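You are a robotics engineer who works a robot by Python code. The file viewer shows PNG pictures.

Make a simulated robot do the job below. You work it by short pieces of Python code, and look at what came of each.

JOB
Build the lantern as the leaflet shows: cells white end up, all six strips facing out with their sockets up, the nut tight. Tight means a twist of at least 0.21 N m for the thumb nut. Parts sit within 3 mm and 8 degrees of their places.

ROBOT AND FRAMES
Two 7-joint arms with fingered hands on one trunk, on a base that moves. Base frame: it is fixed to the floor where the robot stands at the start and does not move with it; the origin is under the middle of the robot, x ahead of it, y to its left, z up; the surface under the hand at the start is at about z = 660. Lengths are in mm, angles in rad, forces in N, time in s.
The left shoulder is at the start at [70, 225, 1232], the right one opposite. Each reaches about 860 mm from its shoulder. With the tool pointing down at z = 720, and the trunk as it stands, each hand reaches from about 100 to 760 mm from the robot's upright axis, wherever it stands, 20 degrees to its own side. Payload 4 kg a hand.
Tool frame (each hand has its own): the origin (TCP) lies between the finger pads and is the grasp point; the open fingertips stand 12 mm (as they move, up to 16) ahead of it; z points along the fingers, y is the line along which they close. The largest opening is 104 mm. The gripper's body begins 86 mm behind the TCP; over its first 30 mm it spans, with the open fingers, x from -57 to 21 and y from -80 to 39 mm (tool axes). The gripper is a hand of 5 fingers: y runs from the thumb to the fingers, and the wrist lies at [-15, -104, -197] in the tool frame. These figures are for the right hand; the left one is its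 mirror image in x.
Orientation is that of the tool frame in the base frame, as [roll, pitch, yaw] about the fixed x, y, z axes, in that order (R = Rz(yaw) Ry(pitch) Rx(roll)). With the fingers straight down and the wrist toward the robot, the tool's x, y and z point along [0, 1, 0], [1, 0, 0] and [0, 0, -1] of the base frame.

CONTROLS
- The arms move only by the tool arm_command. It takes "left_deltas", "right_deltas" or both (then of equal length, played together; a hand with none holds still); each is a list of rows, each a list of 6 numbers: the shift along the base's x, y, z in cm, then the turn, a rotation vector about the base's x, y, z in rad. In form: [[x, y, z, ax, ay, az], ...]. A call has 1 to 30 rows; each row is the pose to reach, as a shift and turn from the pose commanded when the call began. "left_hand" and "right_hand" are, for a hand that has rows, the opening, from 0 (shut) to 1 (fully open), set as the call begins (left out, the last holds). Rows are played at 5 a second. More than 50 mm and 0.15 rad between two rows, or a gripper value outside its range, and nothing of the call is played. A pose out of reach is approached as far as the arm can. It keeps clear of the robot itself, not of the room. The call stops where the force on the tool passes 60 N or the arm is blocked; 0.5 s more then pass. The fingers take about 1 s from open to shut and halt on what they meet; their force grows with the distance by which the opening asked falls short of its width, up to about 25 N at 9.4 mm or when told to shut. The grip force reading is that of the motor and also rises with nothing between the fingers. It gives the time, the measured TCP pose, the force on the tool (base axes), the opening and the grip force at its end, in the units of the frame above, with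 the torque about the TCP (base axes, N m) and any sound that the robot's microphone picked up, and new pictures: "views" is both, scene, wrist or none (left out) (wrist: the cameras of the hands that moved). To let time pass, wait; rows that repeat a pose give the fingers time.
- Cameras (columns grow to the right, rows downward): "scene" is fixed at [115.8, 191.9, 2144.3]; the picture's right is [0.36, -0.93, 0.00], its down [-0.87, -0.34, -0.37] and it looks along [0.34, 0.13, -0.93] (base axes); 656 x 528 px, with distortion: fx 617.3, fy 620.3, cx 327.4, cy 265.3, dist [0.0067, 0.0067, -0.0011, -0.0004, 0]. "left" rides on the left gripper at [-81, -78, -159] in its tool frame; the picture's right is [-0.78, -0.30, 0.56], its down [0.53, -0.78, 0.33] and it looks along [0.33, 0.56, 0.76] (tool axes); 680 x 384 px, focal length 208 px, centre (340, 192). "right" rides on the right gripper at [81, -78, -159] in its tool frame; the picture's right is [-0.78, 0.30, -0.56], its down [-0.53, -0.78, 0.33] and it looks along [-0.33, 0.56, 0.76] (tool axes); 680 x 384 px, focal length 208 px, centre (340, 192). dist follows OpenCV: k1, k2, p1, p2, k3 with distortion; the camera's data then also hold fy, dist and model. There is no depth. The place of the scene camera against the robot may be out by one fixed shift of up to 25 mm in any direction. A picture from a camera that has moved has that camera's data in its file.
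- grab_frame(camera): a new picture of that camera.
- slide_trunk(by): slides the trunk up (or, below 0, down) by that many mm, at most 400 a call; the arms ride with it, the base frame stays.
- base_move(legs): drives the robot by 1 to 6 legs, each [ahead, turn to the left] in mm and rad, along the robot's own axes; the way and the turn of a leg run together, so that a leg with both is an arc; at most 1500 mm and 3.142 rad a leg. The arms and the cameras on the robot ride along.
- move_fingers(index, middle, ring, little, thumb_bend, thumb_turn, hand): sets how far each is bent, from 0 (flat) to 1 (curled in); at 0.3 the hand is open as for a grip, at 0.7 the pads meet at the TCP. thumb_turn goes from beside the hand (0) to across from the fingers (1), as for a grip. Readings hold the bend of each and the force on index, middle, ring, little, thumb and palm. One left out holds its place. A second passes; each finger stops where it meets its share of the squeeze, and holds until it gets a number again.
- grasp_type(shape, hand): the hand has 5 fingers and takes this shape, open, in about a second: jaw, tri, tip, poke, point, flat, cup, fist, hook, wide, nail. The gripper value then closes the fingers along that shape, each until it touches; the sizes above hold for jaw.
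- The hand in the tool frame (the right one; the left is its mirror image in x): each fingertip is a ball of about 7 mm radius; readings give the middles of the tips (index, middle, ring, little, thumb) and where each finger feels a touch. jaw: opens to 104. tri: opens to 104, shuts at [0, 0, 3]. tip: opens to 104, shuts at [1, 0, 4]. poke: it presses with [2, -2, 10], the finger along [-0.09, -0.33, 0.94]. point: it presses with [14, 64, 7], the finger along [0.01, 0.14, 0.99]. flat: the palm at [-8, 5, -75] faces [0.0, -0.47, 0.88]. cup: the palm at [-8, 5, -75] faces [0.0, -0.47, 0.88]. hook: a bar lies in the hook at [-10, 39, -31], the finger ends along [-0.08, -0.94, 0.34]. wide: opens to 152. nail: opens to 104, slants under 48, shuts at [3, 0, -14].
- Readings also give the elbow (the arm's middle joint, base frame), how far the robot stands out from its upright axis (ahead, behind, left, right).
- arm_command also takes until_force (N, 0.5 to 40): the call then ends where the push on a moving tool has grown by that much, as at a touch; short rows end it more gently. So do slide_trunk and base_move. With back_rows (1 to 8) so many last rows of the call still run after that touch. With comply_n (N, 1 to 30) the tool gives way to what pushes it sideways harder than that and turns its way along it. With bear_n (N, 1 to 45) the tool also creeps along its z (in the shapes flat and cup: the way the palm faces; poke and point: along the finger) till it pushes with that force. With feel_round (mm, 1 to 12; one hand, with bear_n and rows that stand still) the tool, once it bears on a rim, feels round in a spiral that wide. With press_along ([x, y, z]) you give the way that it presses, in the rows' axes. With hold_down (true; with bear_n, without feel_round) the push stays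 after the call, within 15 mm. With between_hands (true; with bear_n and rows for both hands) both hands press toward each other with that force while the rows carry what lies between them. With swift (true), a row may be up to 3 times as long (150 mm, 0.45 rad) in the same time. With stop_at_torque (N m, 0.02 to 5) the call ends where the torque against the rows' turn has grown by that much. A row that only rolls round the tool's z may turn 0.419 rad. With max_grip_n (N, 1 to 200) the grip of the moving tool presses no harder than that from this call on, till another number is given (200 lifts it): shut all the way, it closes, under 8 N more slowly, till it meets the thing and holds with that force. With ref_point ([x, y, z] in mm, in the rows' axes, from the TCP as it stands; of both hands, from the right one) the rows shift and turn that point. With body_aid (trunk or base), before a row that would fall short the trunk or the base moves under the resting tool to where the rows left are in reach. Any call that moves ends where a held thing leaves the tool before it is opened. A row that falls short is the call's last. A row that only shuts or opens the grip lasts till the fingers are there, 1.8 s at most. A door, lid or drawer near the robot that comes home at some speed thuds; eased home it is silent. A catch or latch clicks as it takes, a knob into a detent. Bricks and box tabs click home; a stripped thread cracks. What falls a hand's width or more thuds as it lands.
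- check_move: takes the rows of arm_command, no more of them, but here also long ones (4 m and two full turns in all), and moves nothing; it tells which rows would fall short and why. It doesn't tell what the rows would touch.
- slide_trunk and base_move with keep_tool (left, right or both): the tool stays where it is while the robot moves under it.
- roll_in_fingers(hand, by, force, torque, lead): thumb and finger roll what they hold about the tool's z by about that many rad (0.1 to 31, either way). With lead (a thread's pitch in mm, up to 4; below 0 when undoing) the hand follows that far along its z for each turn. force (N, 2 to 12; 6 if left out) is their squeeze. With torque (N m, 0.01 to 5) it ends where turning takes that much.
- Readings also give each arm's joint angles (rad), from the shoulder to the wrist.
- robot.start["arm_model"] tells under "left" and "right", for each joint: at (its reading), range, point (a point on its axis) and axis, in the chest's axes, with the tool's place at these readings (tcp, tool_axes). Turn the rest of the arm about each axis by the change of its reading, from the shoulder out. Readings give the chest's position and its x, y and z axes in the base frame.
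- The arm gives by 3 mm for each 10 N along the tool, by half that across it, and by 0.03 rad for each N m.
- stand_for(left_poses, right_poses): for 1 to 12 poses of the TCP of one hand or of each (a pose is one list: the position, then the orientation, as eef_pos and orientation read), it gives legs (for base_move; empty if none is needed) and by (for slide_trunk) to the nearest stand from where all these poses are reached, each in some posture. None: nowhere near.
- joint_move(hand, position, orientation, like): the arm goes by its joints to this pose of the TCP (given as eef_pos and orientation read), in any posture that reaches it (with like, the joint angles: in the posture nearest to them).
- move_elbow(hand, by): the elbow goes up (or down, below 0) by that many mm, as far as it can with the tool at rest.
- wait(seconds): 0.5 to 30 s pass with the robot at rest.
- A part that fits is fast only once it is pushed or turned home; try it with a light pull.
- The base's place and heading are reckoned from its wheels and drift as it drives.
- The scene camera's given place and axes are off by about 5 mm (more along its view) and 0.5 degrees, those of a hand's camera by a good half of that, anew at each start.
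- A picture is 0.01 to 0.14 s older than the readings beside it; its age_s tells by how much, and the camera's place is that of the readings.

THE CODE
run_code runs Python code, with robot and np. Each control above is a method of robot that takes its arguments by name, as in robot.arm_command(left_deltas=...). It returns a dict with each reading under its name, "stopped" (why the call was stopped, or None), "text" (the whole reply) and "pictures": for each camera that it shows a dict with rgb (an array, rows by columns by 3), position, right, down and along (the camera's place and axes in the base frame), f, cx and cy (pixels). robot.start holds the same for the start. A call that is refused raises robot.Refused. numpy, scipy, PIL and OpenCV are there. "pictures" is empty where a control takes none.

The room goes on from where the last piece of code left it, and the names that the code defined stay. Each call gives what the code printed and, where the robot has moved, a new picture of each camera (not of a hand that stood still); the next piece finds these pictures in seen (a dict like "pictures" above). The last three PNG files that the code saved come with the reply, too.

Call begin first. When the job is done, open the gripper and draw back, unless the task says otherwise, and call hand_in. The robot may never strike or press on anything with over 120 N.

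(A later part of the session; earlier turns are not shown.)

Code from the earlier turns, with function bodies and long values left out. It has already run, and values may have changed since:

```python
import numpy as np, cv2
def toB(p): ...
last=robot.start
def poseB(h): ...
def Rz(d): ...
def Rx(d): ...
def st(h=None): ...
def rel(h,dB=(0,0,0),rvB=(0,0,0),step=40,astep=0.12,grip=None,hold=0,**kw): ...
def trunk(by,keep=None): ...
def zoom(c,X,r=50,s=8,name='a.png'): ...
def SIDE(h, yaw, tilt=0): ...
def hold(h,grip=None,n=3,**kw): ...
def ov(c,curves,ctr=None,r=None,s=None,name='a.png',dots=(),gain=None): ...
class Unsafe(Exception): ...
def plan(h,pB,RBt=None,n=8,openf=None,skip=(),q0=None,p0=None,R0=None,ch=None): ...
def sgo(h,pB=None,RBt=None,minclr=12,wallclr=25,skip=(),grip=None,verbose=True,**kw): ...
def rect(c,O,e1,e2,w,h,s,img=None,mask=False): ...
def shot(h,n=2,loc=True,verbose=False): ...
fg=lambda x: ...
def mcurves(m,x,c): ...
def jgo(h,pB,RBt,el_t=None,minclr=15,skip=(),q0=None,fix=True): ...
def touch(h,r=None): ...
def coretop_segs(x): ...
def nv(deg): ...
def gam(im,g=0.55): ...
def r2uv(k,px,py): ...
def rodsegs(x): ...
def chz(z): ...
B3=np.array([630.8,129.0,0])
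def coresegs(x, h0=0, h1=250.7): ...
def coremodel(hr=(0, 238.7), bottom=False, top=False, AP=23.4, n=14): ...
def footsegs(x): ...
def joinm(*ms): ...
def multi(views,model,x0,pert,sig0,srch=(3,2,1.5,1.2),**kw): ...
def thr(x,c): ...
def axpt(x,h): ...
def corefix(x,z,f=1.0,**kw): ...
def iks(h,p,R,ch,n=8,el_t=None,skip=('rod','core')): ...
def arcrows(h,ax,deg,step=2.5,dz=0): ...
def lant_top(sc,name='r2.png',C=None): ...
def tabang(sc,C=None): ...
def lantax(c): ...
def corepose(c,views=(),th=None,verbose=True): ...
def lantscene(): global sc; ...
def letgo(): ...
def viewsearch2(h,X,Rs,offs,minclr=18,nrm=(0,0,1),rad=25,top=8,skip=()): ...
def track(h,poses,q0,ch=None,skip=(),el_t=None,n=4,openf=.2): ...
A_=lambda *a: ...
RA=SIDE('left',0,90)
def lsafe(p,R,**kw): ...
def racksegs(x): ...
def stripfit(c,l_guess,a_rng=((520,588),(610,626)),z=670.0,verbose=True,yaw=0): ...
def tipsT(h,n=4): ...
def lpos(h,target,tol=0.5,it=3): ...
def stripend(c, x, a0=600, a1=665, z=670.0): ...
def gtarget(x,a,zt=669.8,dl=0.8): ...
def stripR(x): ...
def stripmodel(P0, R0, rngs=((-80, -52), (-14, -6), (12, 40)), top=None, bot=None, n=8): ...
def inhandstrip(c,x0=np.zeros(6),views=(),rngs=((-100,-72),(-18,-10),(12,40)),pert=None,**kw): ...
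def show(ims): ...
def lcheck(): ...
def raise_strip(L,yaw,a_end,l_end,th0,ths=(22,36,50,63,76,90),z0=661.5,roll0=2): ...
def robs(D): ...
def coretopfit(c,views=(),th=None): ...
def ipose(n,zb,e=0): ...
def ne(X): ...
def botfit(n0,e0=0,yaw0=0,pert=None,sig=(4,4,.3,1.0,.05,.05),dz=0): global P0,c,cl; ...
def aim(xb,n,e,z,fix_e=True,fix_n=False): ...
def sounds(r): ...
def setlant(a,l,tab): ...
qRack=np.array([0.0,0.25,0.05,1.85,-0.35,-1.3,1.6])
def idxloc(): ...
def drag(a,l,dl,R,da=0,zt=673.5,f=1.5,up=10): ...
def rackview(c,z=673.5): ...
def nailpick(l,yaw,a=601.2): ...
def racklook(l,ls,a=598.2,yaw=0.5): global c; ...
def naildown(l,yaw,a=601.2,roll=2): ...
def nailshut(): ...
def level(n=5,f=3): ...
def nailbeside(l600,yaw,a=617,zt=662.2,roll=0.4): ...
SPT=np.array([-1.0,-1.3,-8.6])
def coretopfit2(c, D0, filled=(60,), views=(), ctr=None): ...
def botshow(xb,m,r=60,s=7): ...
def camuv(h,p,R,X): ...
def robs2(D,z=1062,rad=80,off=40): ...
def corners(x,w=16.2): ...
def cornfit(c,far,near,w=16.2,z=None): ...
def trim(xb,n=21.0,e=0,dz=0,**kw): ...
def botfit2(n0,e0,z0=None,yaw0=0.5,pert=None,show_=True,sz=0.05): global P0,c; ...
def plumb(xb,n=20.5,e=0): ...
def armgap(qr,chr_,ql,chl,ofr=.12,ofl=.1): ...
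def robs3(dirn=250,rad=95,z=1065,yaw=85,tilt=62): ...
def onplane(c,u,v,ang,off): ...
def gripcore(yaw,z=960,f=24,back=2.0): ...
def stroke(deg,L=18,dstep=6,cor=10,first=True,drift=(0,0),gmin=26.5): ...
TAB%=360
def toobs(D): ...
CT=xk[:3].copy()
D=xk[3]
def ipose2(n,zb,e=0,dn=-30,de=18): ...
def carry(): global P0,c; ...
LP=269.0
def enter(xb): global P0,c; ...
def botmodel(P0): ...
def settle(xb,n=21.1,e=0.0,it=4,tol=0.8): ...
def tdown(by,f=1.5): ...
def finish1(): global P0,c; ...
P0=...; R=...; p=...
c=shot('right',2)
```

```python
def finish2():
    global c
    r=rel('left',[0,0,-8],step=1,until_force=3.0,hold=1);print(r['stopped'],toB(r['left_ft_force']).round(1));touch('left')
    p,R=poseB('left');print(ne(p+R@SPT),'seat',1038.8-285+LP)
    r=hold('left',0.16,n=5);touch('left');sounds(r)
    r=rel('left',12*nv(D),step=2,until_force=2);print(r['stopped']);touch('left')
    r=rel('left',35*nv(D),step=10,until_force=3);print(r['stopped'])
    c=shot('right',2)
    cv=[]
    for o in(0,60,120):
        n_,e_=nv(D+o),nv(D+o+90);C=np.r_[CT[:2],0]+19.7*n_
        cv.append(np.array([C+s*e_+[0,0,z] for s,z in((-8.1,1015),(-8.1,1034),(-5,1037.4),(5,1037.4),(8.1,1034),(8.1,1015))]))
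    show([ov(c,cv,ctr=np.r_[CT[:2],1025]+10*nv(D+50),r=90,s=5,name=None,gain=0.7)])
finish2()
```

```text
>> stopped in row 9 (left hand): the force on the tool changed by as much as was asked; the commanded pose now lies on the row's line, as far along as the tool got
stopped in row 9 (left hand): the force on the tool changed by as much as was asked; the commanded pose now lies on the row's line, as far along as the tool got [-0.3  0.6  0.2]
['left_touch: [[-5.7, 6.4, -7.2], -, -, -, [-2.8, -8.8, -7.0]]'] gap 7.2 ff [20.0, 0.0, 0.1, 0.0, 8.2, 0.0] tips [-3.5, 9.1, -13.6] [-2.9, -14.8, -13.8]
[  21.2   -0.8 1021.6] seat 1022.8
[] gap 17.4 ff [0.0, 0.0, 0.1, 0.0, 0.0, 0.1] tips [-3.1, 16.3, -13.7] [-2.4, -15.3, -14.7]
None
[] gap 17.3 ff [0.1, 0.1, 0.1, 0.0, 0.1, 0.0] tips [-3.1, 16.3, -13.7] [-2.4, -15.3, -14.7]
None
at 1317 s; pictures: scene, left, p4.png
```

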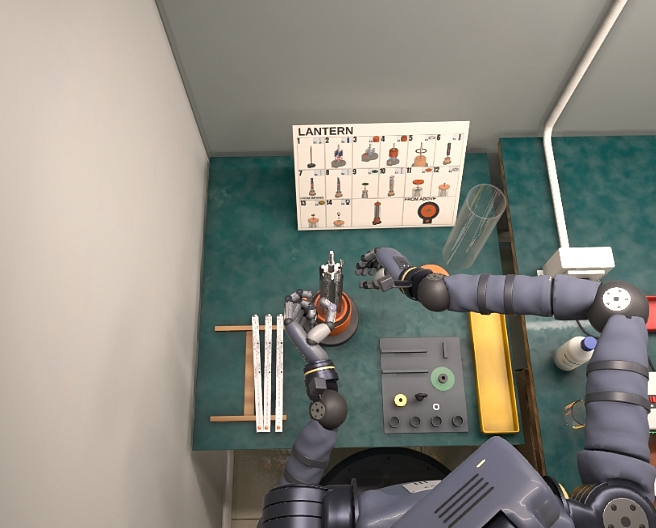

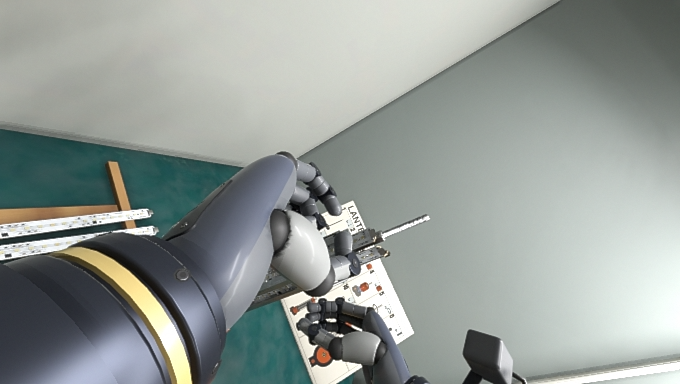

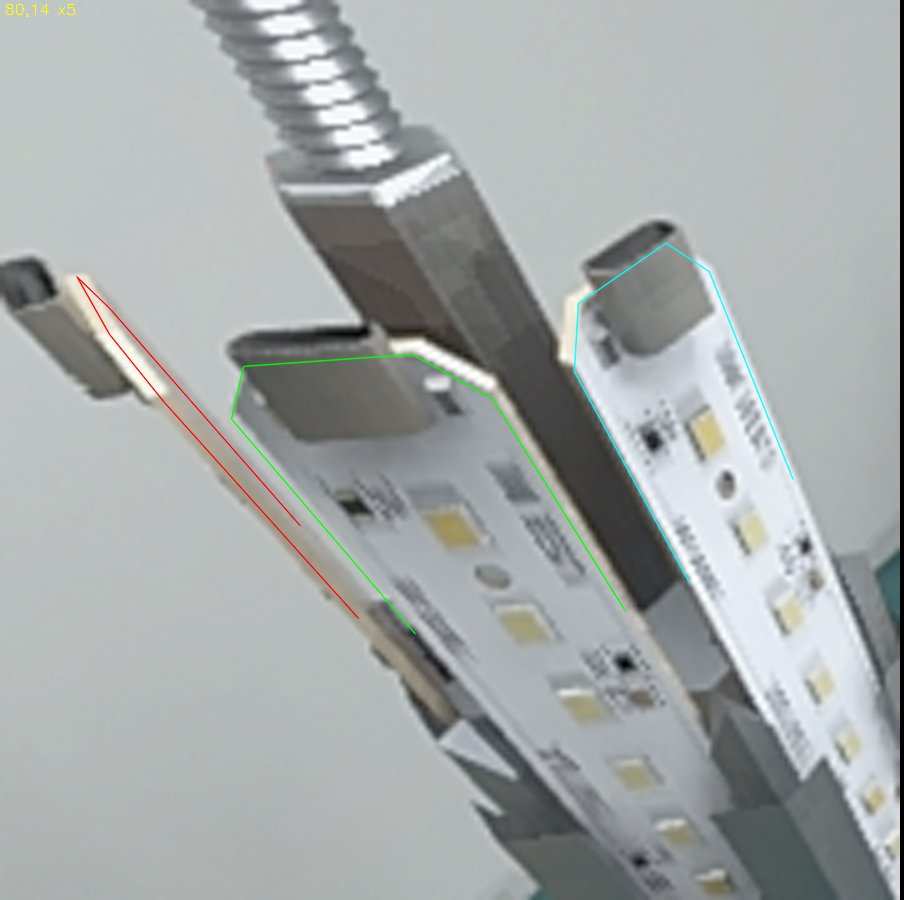

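```python
def parkleft():jgo('left',A_(570,340,850),SIDE('left',-5,45),q0=qRack)
def turngrip(Y):
    G=B3+[0,0,960];pp=G-70*SIDE('right',Y+12,0)[:,2]
    sgo('right',pp+[0,-30,0],SIDE('right',Y+4,0),minclr=15,step=25,astep=0.1);print(np.round(last['right_joint angles'],2))
    gripcore(Y)
parkleft();print(last['chest position'])
turngrip(D-90)
```

```text
left [569.4 340.2 850.1] elb [116. 266. 872.] plan [120. 250. 870.] [(21, 'core', 34, 0.1), (41, 'rod', 34, 0.1)]
[88.9, -0.3, 1193.6]
right [607.2  30.9 959.2] elb [ 259. -366.  897.] [(60, 'core', 34), (60, 'psu', 64)]
[ 0.32  0.37 -0.9   1.89 -0.63 -0.44  2.64]
right [606.1  60.2 961.5] elb [ 260. -335.  886.] [(39, 'core', 34), (60, 'rod', 34)]
 fine [ 0.14 -1.79 -0.5 ] [0. 0. 0.] 54
 fine [ 0.96  0.38 -0.17] [0. 0. 0.] 56
['right_touch: [[8.1, 22.8, 8.0], [-14.6, 22.4, 11.1], [-27.7, 23.0, -2.7], [-41.8, 23.8, -9.9], [-1.1, -22.4, 0.5]]'] gap 30.2 ff [11.8, 9.5, 2.3, 1.3, 22.0, 0.0] tips [4.2, 20.5, 4.1] [-0.2, -21.0, 1.7]
right B [621.63 128.4  962.2 ] z [0.415, 0.91, 0.005] y [0.91, -0.415, 0.006] F [ 1.24 -0.4   0.9 ] T [0.01, -0.2, -0.19] gap 30.2 gf 23.9 ff [11.8, 9.5, 2.3, 1.3, 22.0, 0.0] elb [ 256.24 -252.17  880.3 ] q [0.3, 0.01, -0.89, 1.67, -0.82, -0.5, 2.57]
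at 1329 s; pictures: scene, right, left
```

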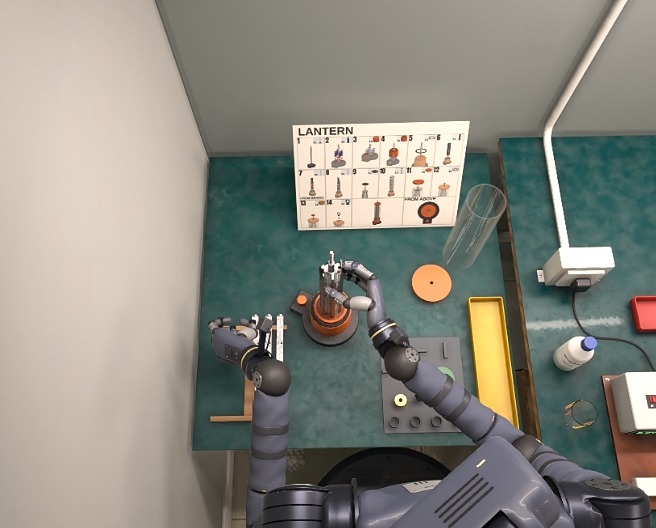

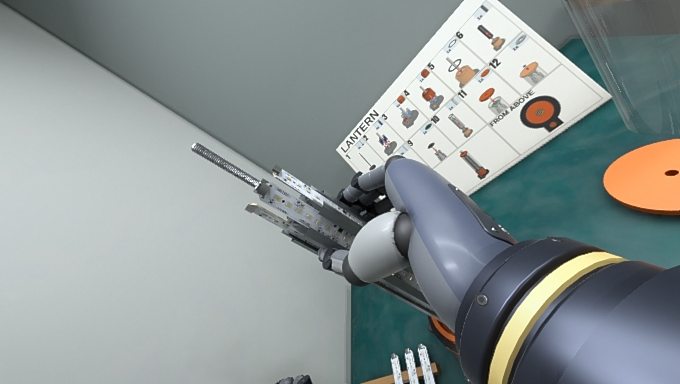

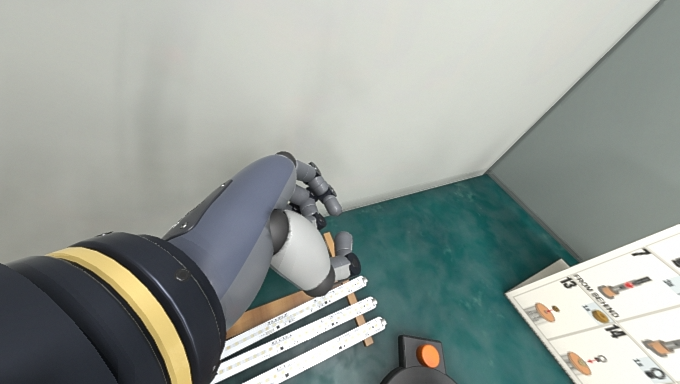

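```python
d=stroke(22,drift=(0,-1.0));TAB+=d-2
cl=shot('left',2);show([gam(rect(cl,A_(720,300,676),A_(0,-1,0),A_(-1,0,0),170,170,4))])
```

```text
4 [-2.1  2.6 -2.6] T 0.39 gap 29.8 ax [621.8 131.1 962.2]  [[4.5, 23.0, 9.3], [-10.3, 22.6, 10.0], [-28.0, 23.3, -4.5], [-41.6, 23.3, -11.1], [0.2, -22.9, -0.7]]
10 [-1.3  1.9 -8.2] T 0.6 gap 29.6 ax [621.2 129.6 960.5] 
16 [  1.7  -0.8 -15.1] T 0.15 gap 28.6 ax [622.5 129.  961.7]  [[3.6, 23.5, 8.7], [-12.8, 23.5, 9.9], [-28.5, 23.4, -3.1], [-43.1, 22.2, -11.1], [-1.7, -23.0, 0.2]]
22 [ -1.5  -0.3 -14.9] T 0.21 gap 28.5 ax [624.1 129.5 964.7]
at 1334 s; pictures: scene, right, p5.png
```

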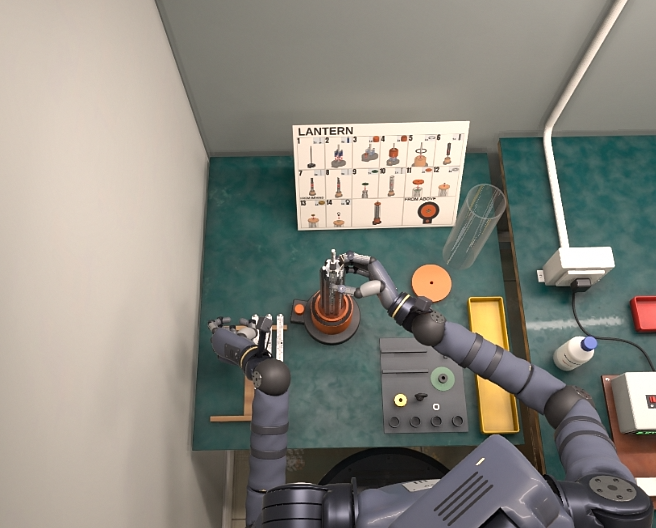

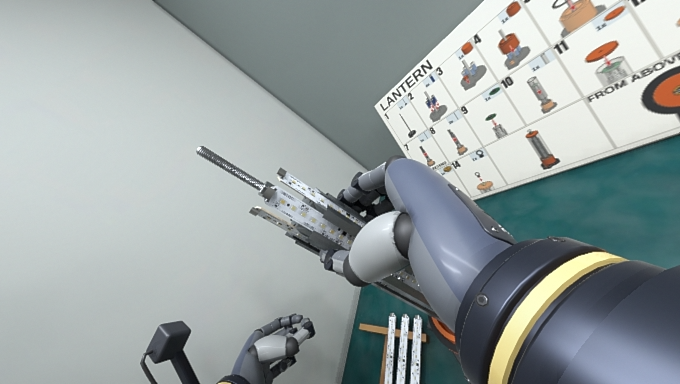

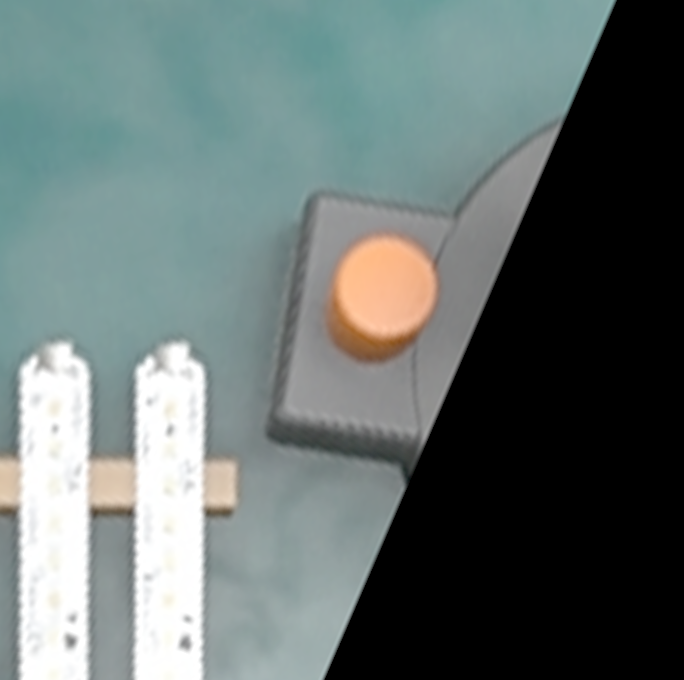

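```python
d=stroke(38,first=False,drift=(-0.5,-0.3));TAB+=d
letgo()
p,R=poseB('right');r=rel('right',-65*R[:,2],step=15,until_force=4);st('right');print(TAB,B3)
hold('right',0.12,n=3)
```

```text
6 [  0.3   0.5 -16.2] T 0.59 gap 28.5 ax [624.8 128.1 964.9] 
12 [  0.5   0.2 -15.4] T 0.69 gap 28.5 ax [625.7 127.3 965.7] 
18 [ -0.1   0.3 -15.4] T 0.75 gap 28.2 ax [626.8 126.5 966.2] 
24 [  0.5   1.3 -15.9] T 0.5 gap 27.7 ax [627.5 126.5 966.6] 
30 [ -0.1   0.1 -15.4] T 0.56 gap 27.7 ax [627.8 127.4 967.2] 
36 [  0.4   0.1 -16.3] T 0.57 gap 27.8 ax [627.5 128.8 969.3] 
38 [ -0.5   0.9 -16.8] T 0.51 gap 27.8 ax [628.4 128.6 968.7] 
 ease [ 0.9  0.5 -8.8] [0.02, -0.12, -0.14]
 ease [ 0.9 -0.6 -2.1] [0.13, -0.09, -0.34]
 ease [-0.3  2.3  0.3] [0.15, -0.21, -0.05]
[628.77 128.1 ] 121.6
right B [663.7   71.69 968.2 ] z [-0.529, 0.848, 0.003] y [0.848, 0.529, 0.003] F [ 0.28 -0.11 -0.4 ] T [-0.01, -0.04, -0.01] gap 69.5 gf 0.0 ff [0.0, 0.0, 0.0, 0.0, 0.0, 0.0] elb [ 438.68 -327.8  1045.3 ] q [1.08, 0.25, -1.44, 0.92, -0.13, 0.83, 2.77]
121.6 [627.77 127.1    0.  ]
at 1351 s; pictures: scene, right
```

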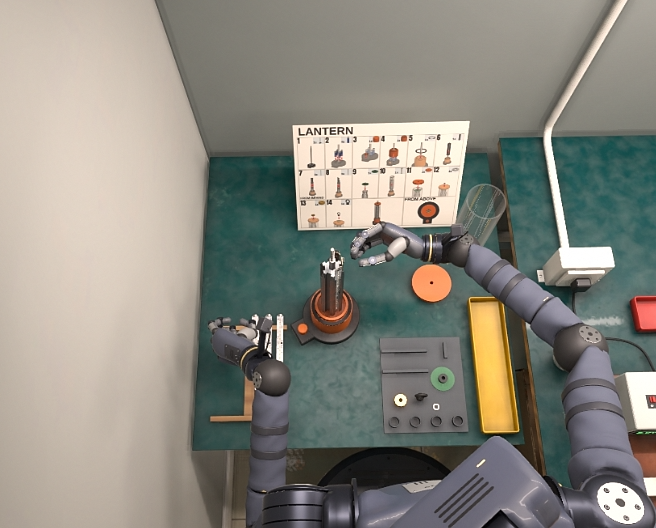

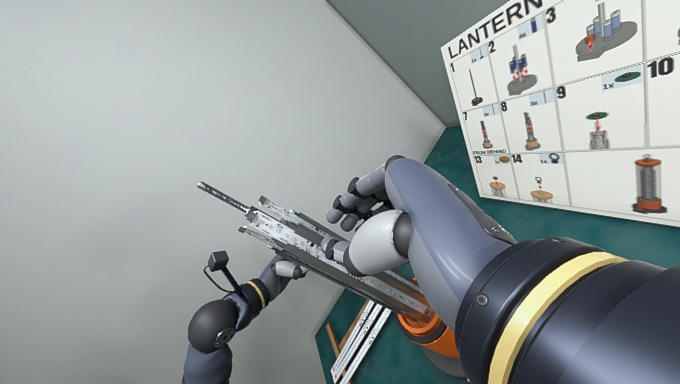

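```python
print(last['chest position'])
sgo('left',A_(598,350,725),Rz(0)@Rx(0)@RA,skip=('strips','table'),grip=0.19,minclr=10,wallclr=10)
o=racklook(350,[(321,3),(285,0),(256,0)],yaw=0)
```

```text
[89.6, 1.2, 1192.3]
left [598.3 350.5 724.9] elb [272. 250. 891.] [(55, 'core', 65), (59, 'wall', 2)]
left [597.4 349.7 692.1] elb [271. 246. 889.] [(50, 'core', 65), (61, 'wall', 2)]
strip [317.94   1.04  16.71] score 20
strip [285.29  -0.2   16.55] score 39
strip [256.34  -0.39  16.36] score 38
at 1354 s; pictures: scene, left, p6.png
```

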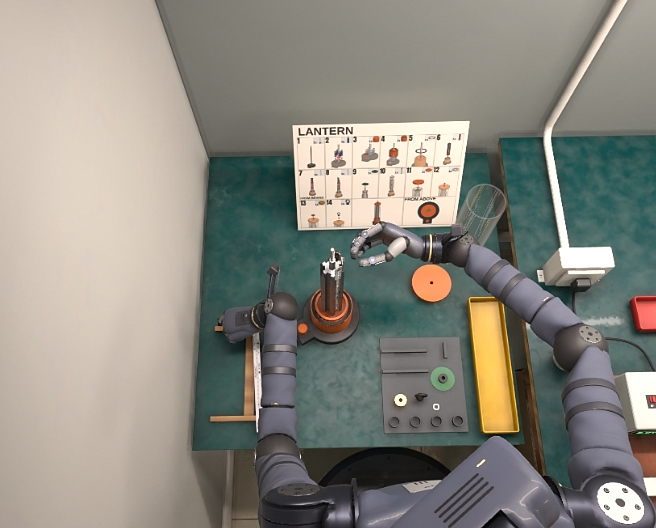

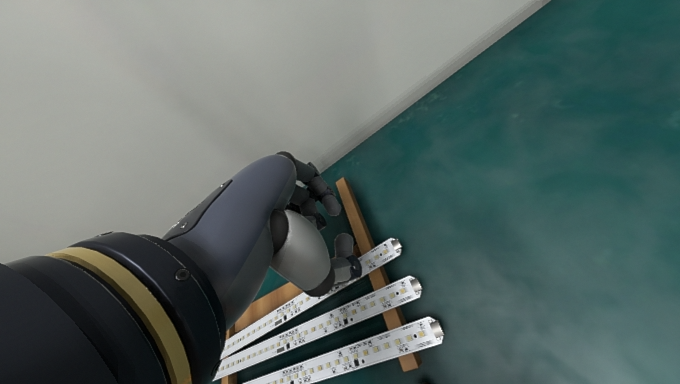

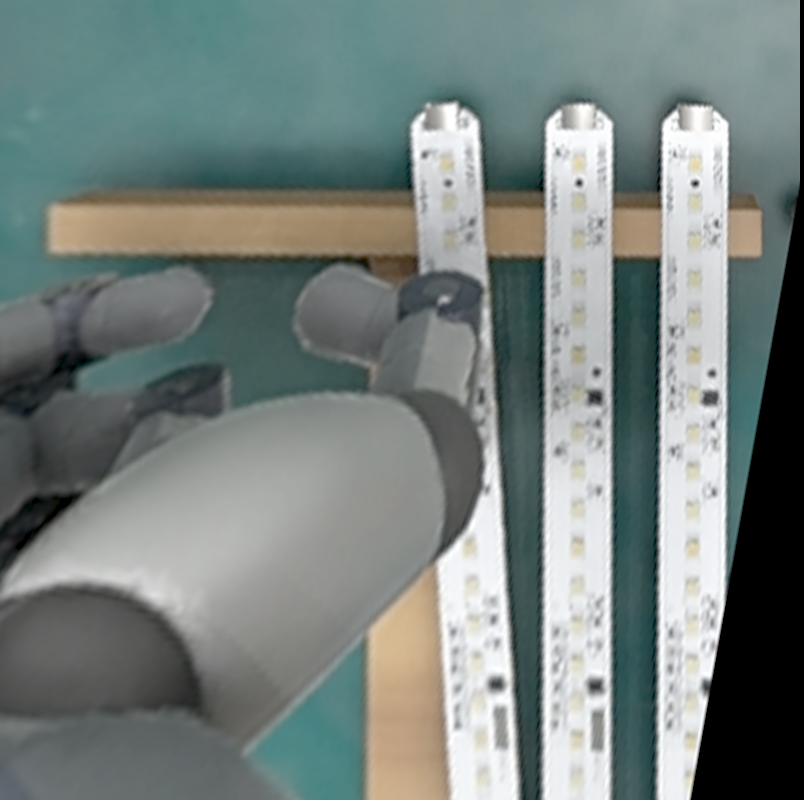

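```python
drag(520,312.6-4,42,Rz(0)@Rx(-3)@RA)
o=racklook(362,[(348,3),(285,0)],yaw=0)
```

```text
left [518.1 290.4 676.1] elb [194. 241. 872.] [(44, 'core', 51), (58, 'btn', 33)]
tips [[520.  308.4 688.5]
 [519.2 273.3 692.1]]
  >> stopped in row 12 (left hand): the force on the tool changed by as much as was asked; the commanded pose now lies on the row's line, as far along as the tool got
stopped in row 12 (left hand): the force on the tool changed by as much as was asked; the commanded pose now lies on the row's line, as far along as the tool got [519.5 308.3 681.8] [ 0.3 -0.2  0.6]
['left_touch: [[-4.8, 21.0, -7.4], -, -, -, -]'] gap 20.2 ff [0.7, 0.0, 0.0, 0.0, 0.1, 0.0] tips [-2.9, 16.9, -14.4] [-2.1, -17.9, -14.4]
[519.6 308.6 681.3] [-1.   0.1  3.5]
None [517.7 352.7 680.4] [-0.1 -0.3 -0.2]
[] gap 20.3 ff [0.0, 0.1, 0.0, 0.0, 0.0, 0.1] tips [-1.9, 18.1, -13.6] [-2.1, -17.9, -14.4]
left [596.9 362.1 689.7] elb [271. 261. 891.] [(49, 'wall', 2), (61, 'core', 65)]
strip [343.45   2.53  16.92] score 22
strip [286.    -0.14  16.38] score 38
at 1373 s; pictures: scene, left, p0.png
```

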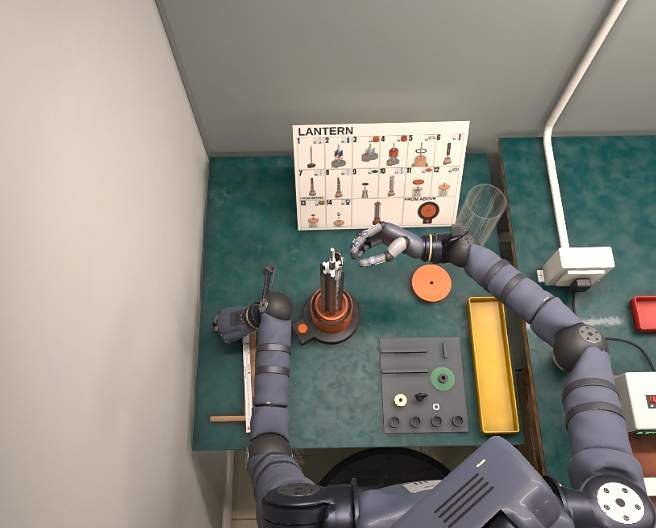

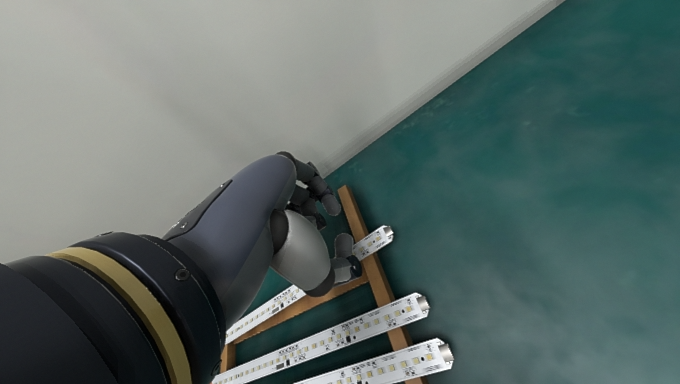

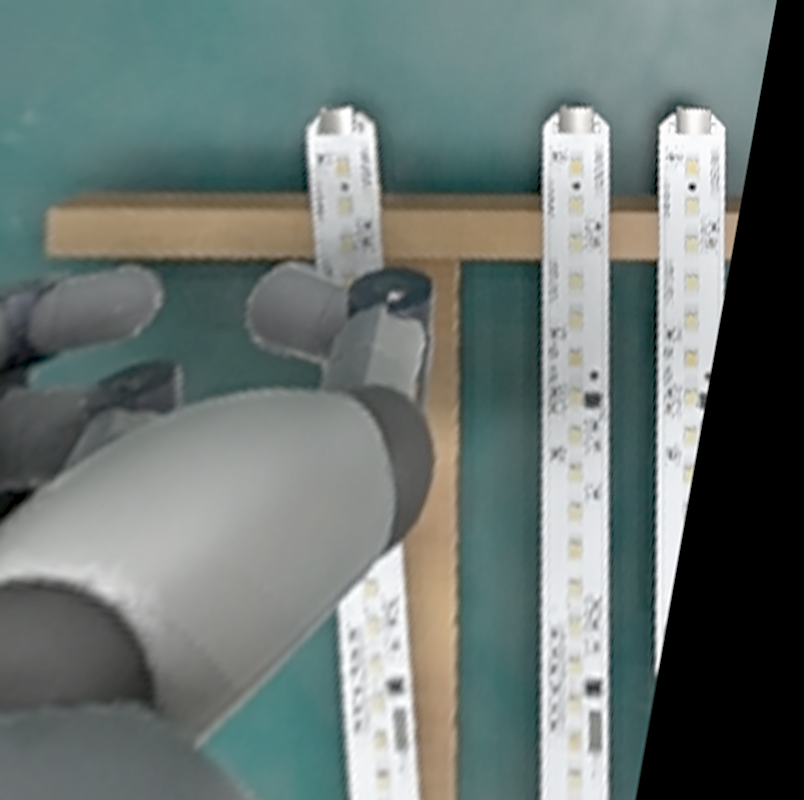

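```python
G=nailbeside(343.2,3.4)
r=hold('left',0.0,n=6,max_grip_n=5);touch('left');st('left')
c=shot('left',2);p,R=poseB('left');show([gam(zoom(c,p+R@SPT,r=50,s=8,name=None))])
```

```text
left [615.7 344.  673.2] elb [295. 246. 899.] [(42, 'core', 65), (63, 'rod', 65)]
[614.1 344.3 671.4] roll 0.2
None [614.8 344.1 661. ] [614.  343.9 662.2]
[] gap 22.4 ff [0.1, 0.1, 0.0, 0.1, 0.1, 0.0] tips [-2.8, 17.9, -14.2] [-1.6, -18.7, -14.7]
roll 0.2 [[616.5 362.1 675.3]
 [617.4 325.4 675.6]]
['left_touch: [[-3.7, 6.3, -8.9], -, -, -, [-1.3, -8.8, -8.6]]'] gap 9.8 ff [7.1, 0.0, 0.0, 0.0, 5.9, 0.0] tips [-4.2, 10.9, -12.5] [-3.2, -13.6, -15.1]
left B [614.44 344.77 665.  ] z [0.005, 0.004, -1.0] y [-0.059, 0.998, 0.004] F [ 0.31 -0.56  2.9 ] T [-0.03, -0.03, 0.02] gap 9.8 gf 4.8 ff [7.1, 0.0, 0.0, 0.0, 5.9, 0.0] elb [299.45 243.67 901.4 ] q [0.39, 0.17, -0.1, 1.12, -0.45, -1.57, 1.68]
at 1381 s; pictures: scene, left, p1.png
```

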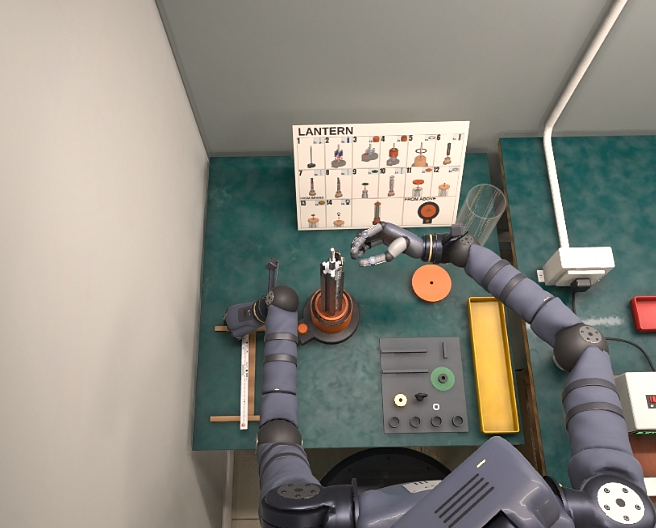

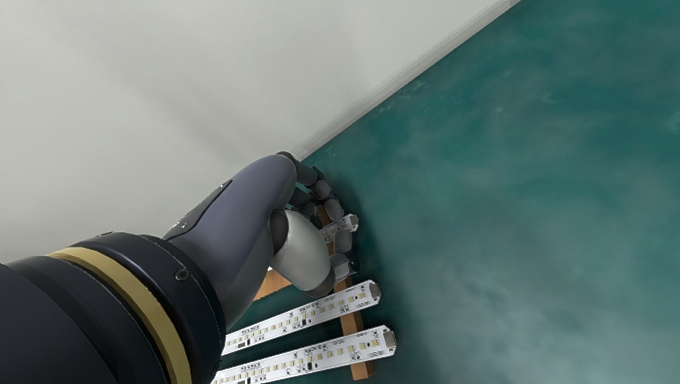

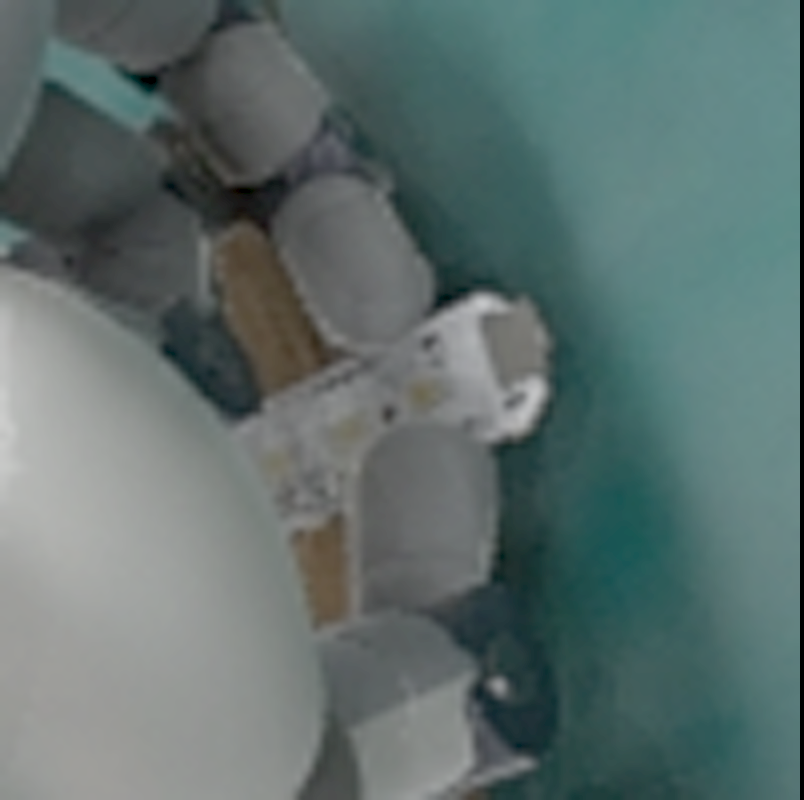

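```python
r=rel('left',[0,0,8],step=4,hold=1);touch('left')
r=hold('left',0.0,n=3,max_grip_n=7);touch('left')
LP=267.5
raise_strip(LP,5,580,362,2,ths=(10,22,32,42,52,63,76,90),roll0=-0.4,z0=675)
touch('left');rel('left',[0,-5,18],step=12)
trunk(1436-last['chest position'][2]);touch('left')
CT=np.r_[B3[:2],1004.5];D=TAB+35
toobs(D)
c=shot('right',3);xk,mk=coretopfit2(c,D,filled=(60,120,180));print(c.get('nloc'))
show([ov(c,mcurves(mk,xk,c),ctr=np.r_[CT[:2],1008]+8*nv(D),r=75,s=6,name=None,gain=0.7)])
```

```text
['left_touch: [[-2.1, 6.4, -9.2], -, -, -, [0.0, -9.0, -8.7]]'] gap 9.7 ff [8.0, 0.0, 0.0, 0.1, 5.2, 0.0] tips [-4.2, 10.9, -12.5] [-2.1, -14.0, -15.3]
['left_touch: [[-2.3, 6.3, -9.2], -, -, -, [1.0, -9.1, -7.5]]'] gap 9.7 ff [8.4, 0.0, 0.0, 0.0, 4.9, 0.0] tips [-4.2, 10.9, -12.5] [-3.0, -13.4, -14.9]
10 [613. 347. 712.] elb [260. 260. 889.] q [ 0.29  0.22 -0.12  1.42 -0.43 -1.63  1.74] 9.7 [8.6, 0.1, 0.0, 0.0, 4.9, 0.0]
22 [608. 347. 768.] elb [227. 268. 880.] q [ 0.17  0.25 -0.09  1.7  -0.44 -1.61  1.8 ] 9.7 [8.5, 0.0, 0.1, 0.0, 4.9, 0.1]
32 [608. 351. 808.] elb [204. 272. 877.] q [ 0.1   0.26 -0.06  1.86 -0.48 -1.56  1.86] 9.7 [8.5, 0.0, 0.1, 0.1, 4.8, 0.0]
42 [604. 355. 847.] elb [180. 280. 876.] q [ 0.02  0.28 -0.04  1.99 -0.5  -1.48  1.93] 9.2 [9.7, 0.1, 0.0, 0.0, 6.6, 0.1]
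52 [601. 356. 878.] elb [161. 282. 875.] q [-0.04  0.28 -0.02  2.08 -0.56 -1.37  2.04] 9.2 [9.4, 0.0, 0.1, 0.0, 6.6, 0.0]
63 [597. 359. 911.] elb [139. 281. 874.] q [-0.11  0.28 -0.    2.14 -0.65 -1.23  2.19] 9.2 [9.5, 0.0, 0.0, 0.1, 6.4, 0.1]
76 [595. 358. 936.] elb [117. 270. 875.] q [-0.18  0.24  0.02  2.14 -0.81 -1.03  2.4 ] 9.2 [9.5, 0.0, 0.0, 0.0, 6.4, 0.0]
90 [588. 366. 945.] elb [ 97. 252. 871.] q [-0.24  0.19  0.06  2.05 -1.13 -0.81  2.8 ] 9.2 [9.5, 0.0, 0.0, 0.0, 6.4, 0.0]
['left_touch: [[-2.3, 6.1, -9.4], -, -, -, [-1.0, -8.8, -8.1]]'] gap 9.2 ff [9.5, 0.0, 0.0, 0.0, 6.4, 0.0] tips [-4.2, 10.9, -12.5] [-3.0, -13.4, -14.9]
  >> stopped in row 2 (left hand): the held thing left the tool; the commanded pose is now the measured one
trunk None 1435.2
[] gap 0.1 ff [0.1, 0.0, 0.0, 0.0, 0.1, 0.0] tips [-3.6, 3.1, -13.1] [-2.8, -7.1, -14.7]
[(39, 'core', 6, 0.62), (55, 'rod', 6, 0.38)]
right [618.   32.7 928.4] elb [ 435. -304. 1279.] [(54, 'core', 6), (75, 'rod', 6)]
right [603.9  46.  880.9] elb [ 397. -223. 1220.] [(41, 'core', 51), (56, 'rod', 51)]
best [ 627.22  128.85 1004.19  154.71] score 59 of 65
48
at 1403 s; pictures: scene, right, left, p2.png
```

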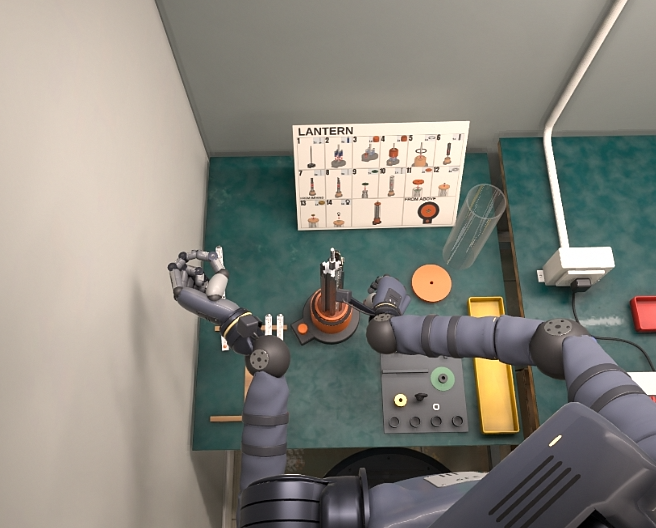

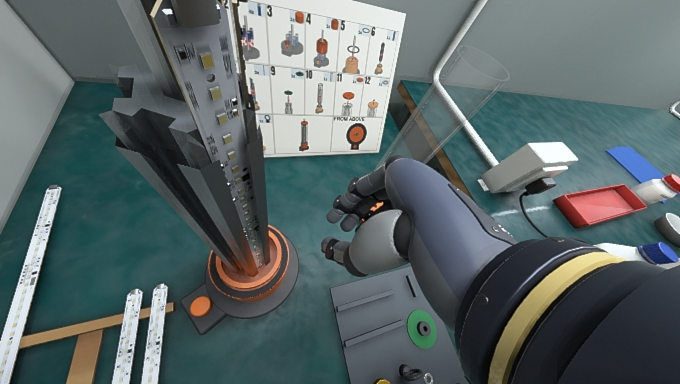

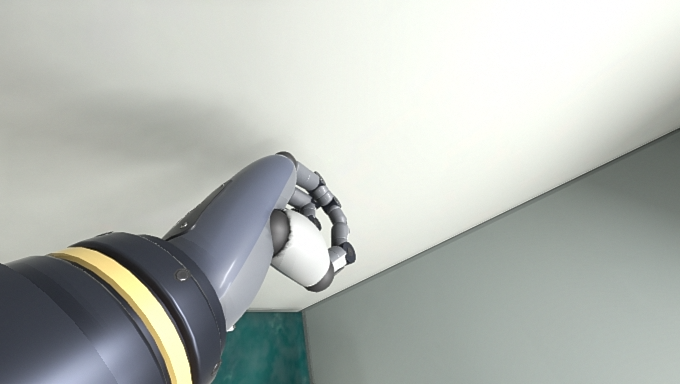

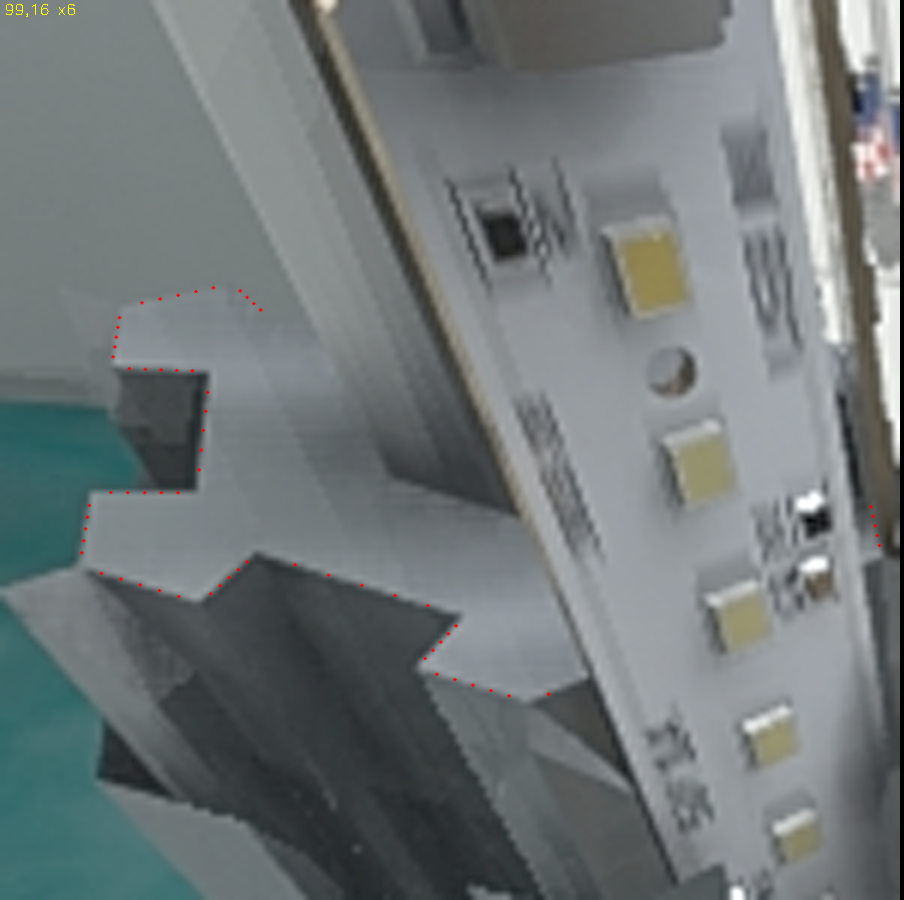

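```python
CT=xk[:3].copy();D=xk[3];setlant(CT[0],CT[1],TAB)
sc=shot('scene',2)
show([gam(rect(c,A_(880,470,665),A_(0,-1,0),A_(-1,0,0),250,360,2.2)),gam(rect(sc,A_(880,470,665),A_(0,-1,0),A_(-1,0,0),250,360,2.2))])
print(last['text'][:300])
```

```text
clock: 1402.7
left_eef_pos: [406.6, 557.7, 1205.4]
left_orientation: [1.769, 1.568, 2.252]
left_ft_force: [-0.1, -0.2, -1.3]
left_wrist_torque: [0.02, 0.03, 0.02]
left_finger_gap: 0.1
left_finger_force: 6.9
left_shape: nail
left_bend: [0.77, 1.0, 1.0, 1.0, 0.5, 1.0]
left_finger forces: [0.0, 0.0, 0.
at 1403 s; pictures: p3.png
```

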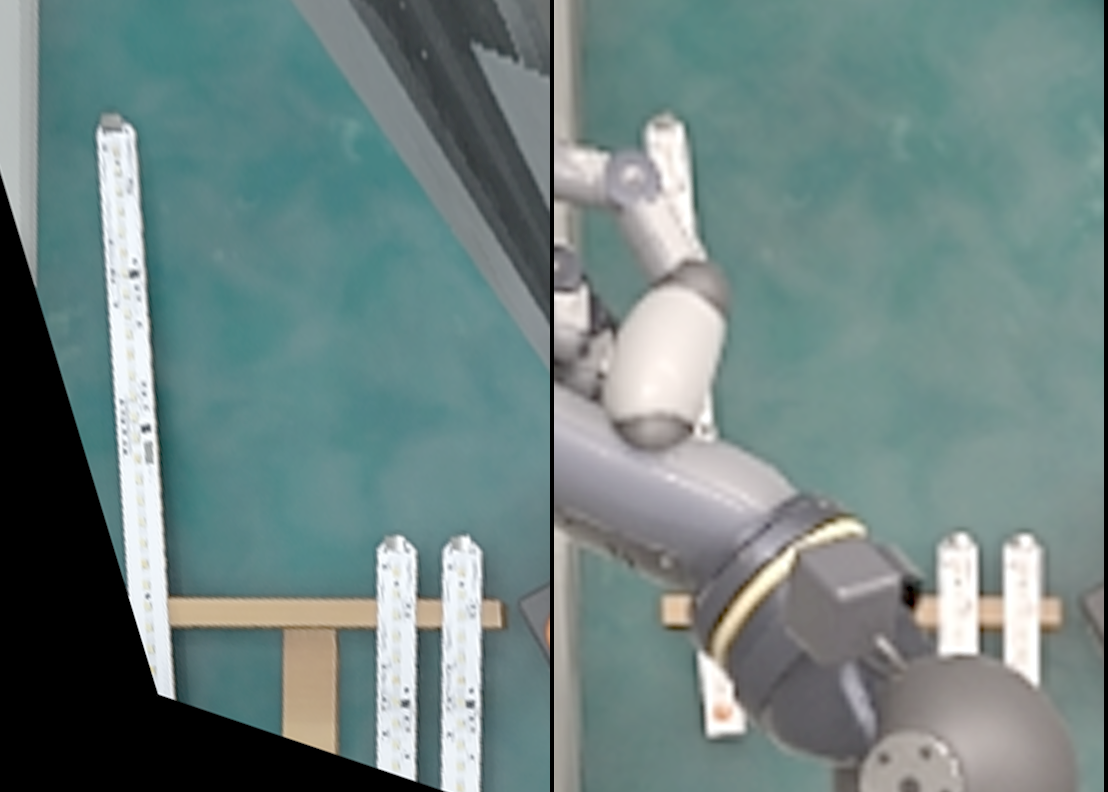

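```python
sgo('right',*robs3(235,135,1110,90,55),minclr=15,step=25,astep=0.1)
hold('left',0.22,n=3)
trunk(1190-last['chest position'][2],'right');st('left')
sgo('left',A_(570,345,850),SIDE('left',-2,45),wallclr=15);print(lcheck())
sgo('left',A_(581,380,735),Rz(4)@Rx(0.4)@RA,skip=('strips','table'),minclr=10,wallclr=10)
sgo('left',A_(581,385,695),Rz(4)@Rx(0.4)@RA,skip=('strips','table'),minclr=10,wallclr=10,until_force=3,step=15)
c=shot('left',3)
x=stripfit(c,402,a_rng=((590,606),(610,660)),z=673,yaw=4.7)
show([gam(rect(c,A_(720,450,673.5),A_(0,-1,0),A_(-1,0,0),200,200,4))])
```

```text
right [628.6  42.6 930.5] elb [ 420. -322. 1251.] [(47, 'core', 6), (67, 'rod', 6)]
trunk None 1189.3
left B [589.71 359.29 958.9 ] z [0.996, 0.092, -0.001] y [-0.092, 0.996, 0.003] F [-0.66  0.49 -0.1 ] T [-0.02, 0.01, 0.01] gap 23.2 gf 0.1 ff [0.1, 0.1, 0.0, 0.0, 0.0, 0.1] elb [100.34 251.33 868.6 ] q [-0.23, 0.18, 0.05, 2.1, -1.09, -0.84, 2.73]
left [568.1 345.9 849.1] elb [125. 310. 883.] [(62, 'wall', 2), (132, 'core', 51)]
[125.06 309.71 883.3 ]
left [582.9 380.5 735.1] elb [265. 302. 899.] [(30, 'wall', 2), (82, 'core', 65)]
left [579.5 384.8 695.6] elb [263. 291. 896.] [(24, 'wall', 2), (87, 'core', 65)]
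strip [401.99   4.73  14.85] score 20
at 1416 s; pictures: scene, right, left, p4.png
```

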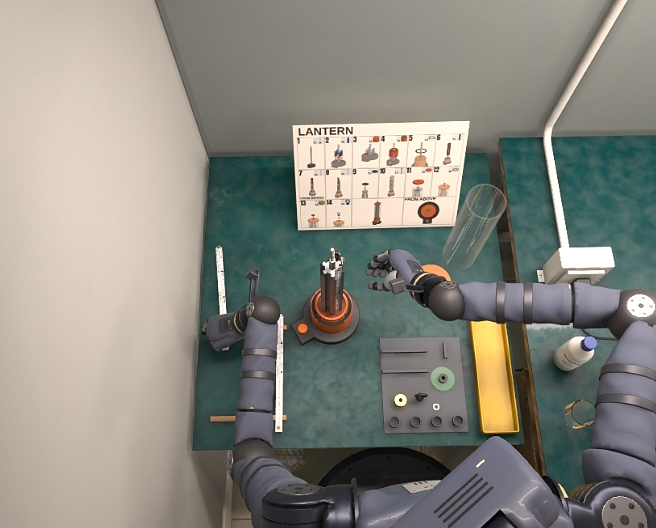

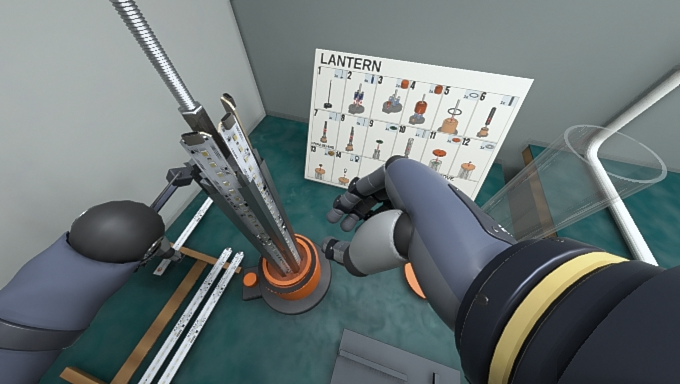

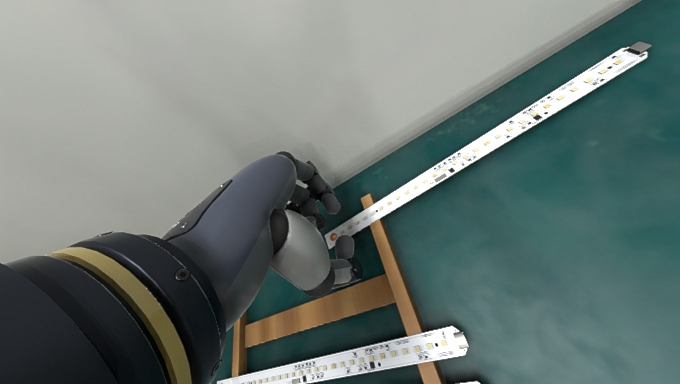

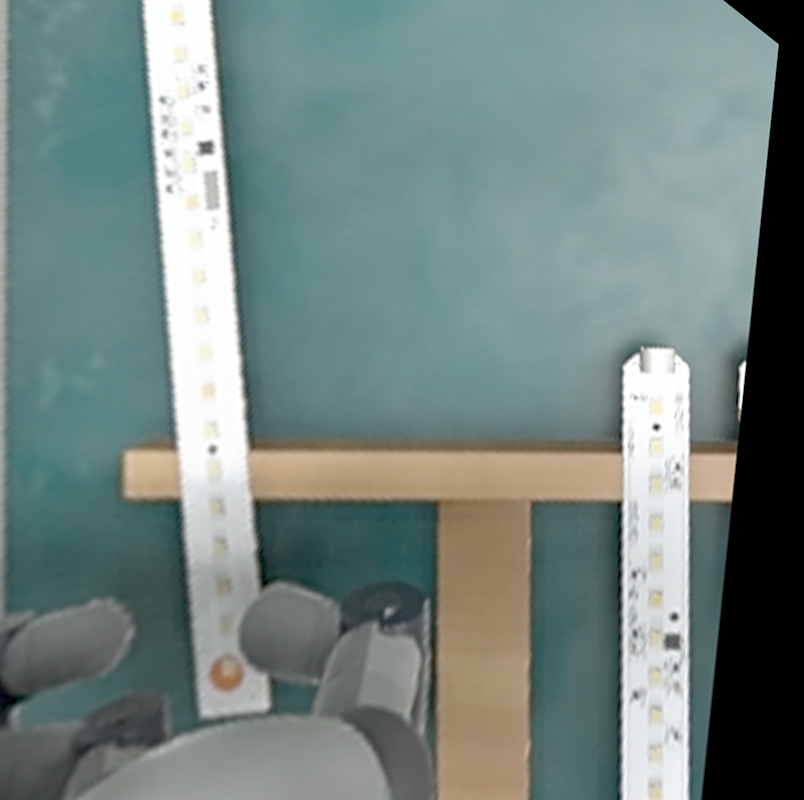

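```python
G=nailbeside(395.8,5.0,a=582,zt=663.8)
r=hold('left',0.0,n=6,max_grip_n=5);touch('left');st('left')
c=shot('left',2);p,R=poseB('left');show([gam(zoom(c,p+R@SPT,r=50,s=8,name=None))])
print(plan('left',A_(396,365,667),R,skip=('strips','table'),openf=.1))
```

```text
left [579.6 393.2 675.9] elb [263. 296. 898.] [(15, 'wall', 2), (96, 'core', 65)]
[580.6 395.7 671.2] roll 0.3
None [577.  394.6 664.3] [579.  393.8 663.8]
[] gap 23.2 ff [0.0, 0.0, 0.0, 0.1, 0.0, 0.0] tips [-1.7, 19.3, -13.2] [-2.3, -19.3, -15.2]
roll 0.3 [[577.  413.9 677.6]
 [581.  375.5 679.4]]
['left_touch: [[-2.6, 6.4, -9.3], -, -, -, [-3.2, -10.6, -9.8]]'] gap 10.1 ff [4.2, 0.0, 0.1, 0.0, 6.8, 0.1] tips [-4.3, 11.1, -14.2] [-2.5, -14.1, -15.3]
left B [577.1  394.56 664.5 ] z [-0.0, 0.006, -1.0] y [-0.087, 0.996, 0.006] F [-0.77  0.75  0.5 ] T [0.03, -0.02, 0.01] gap 10.1 gf 5.0 ff [4.2, 0.0, 0.1, 0.0, 6.8, 0.1] elb [262.69 292.79 895.4 ] q [0.29, 0.33, -0.15, 1.26, -0.29, -1.61, 1.71]
(array([-0.29,  0.37, -0.07,  1.88, -0.3 , -1.71,  1.8 ]), np.float64(9.790758819276921e-05), array([ 84.55, 307.57, 889.19]), [(21, 'wall', 2, 0.12), (103, 'core', 65, 0.12), (113, 'lant', 65, 0.12), (117, 'btn', 44, 0.12), (124, 'rod', 65, 0.12)])
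at 1423 s; pictures: scene, left, p5.png
```

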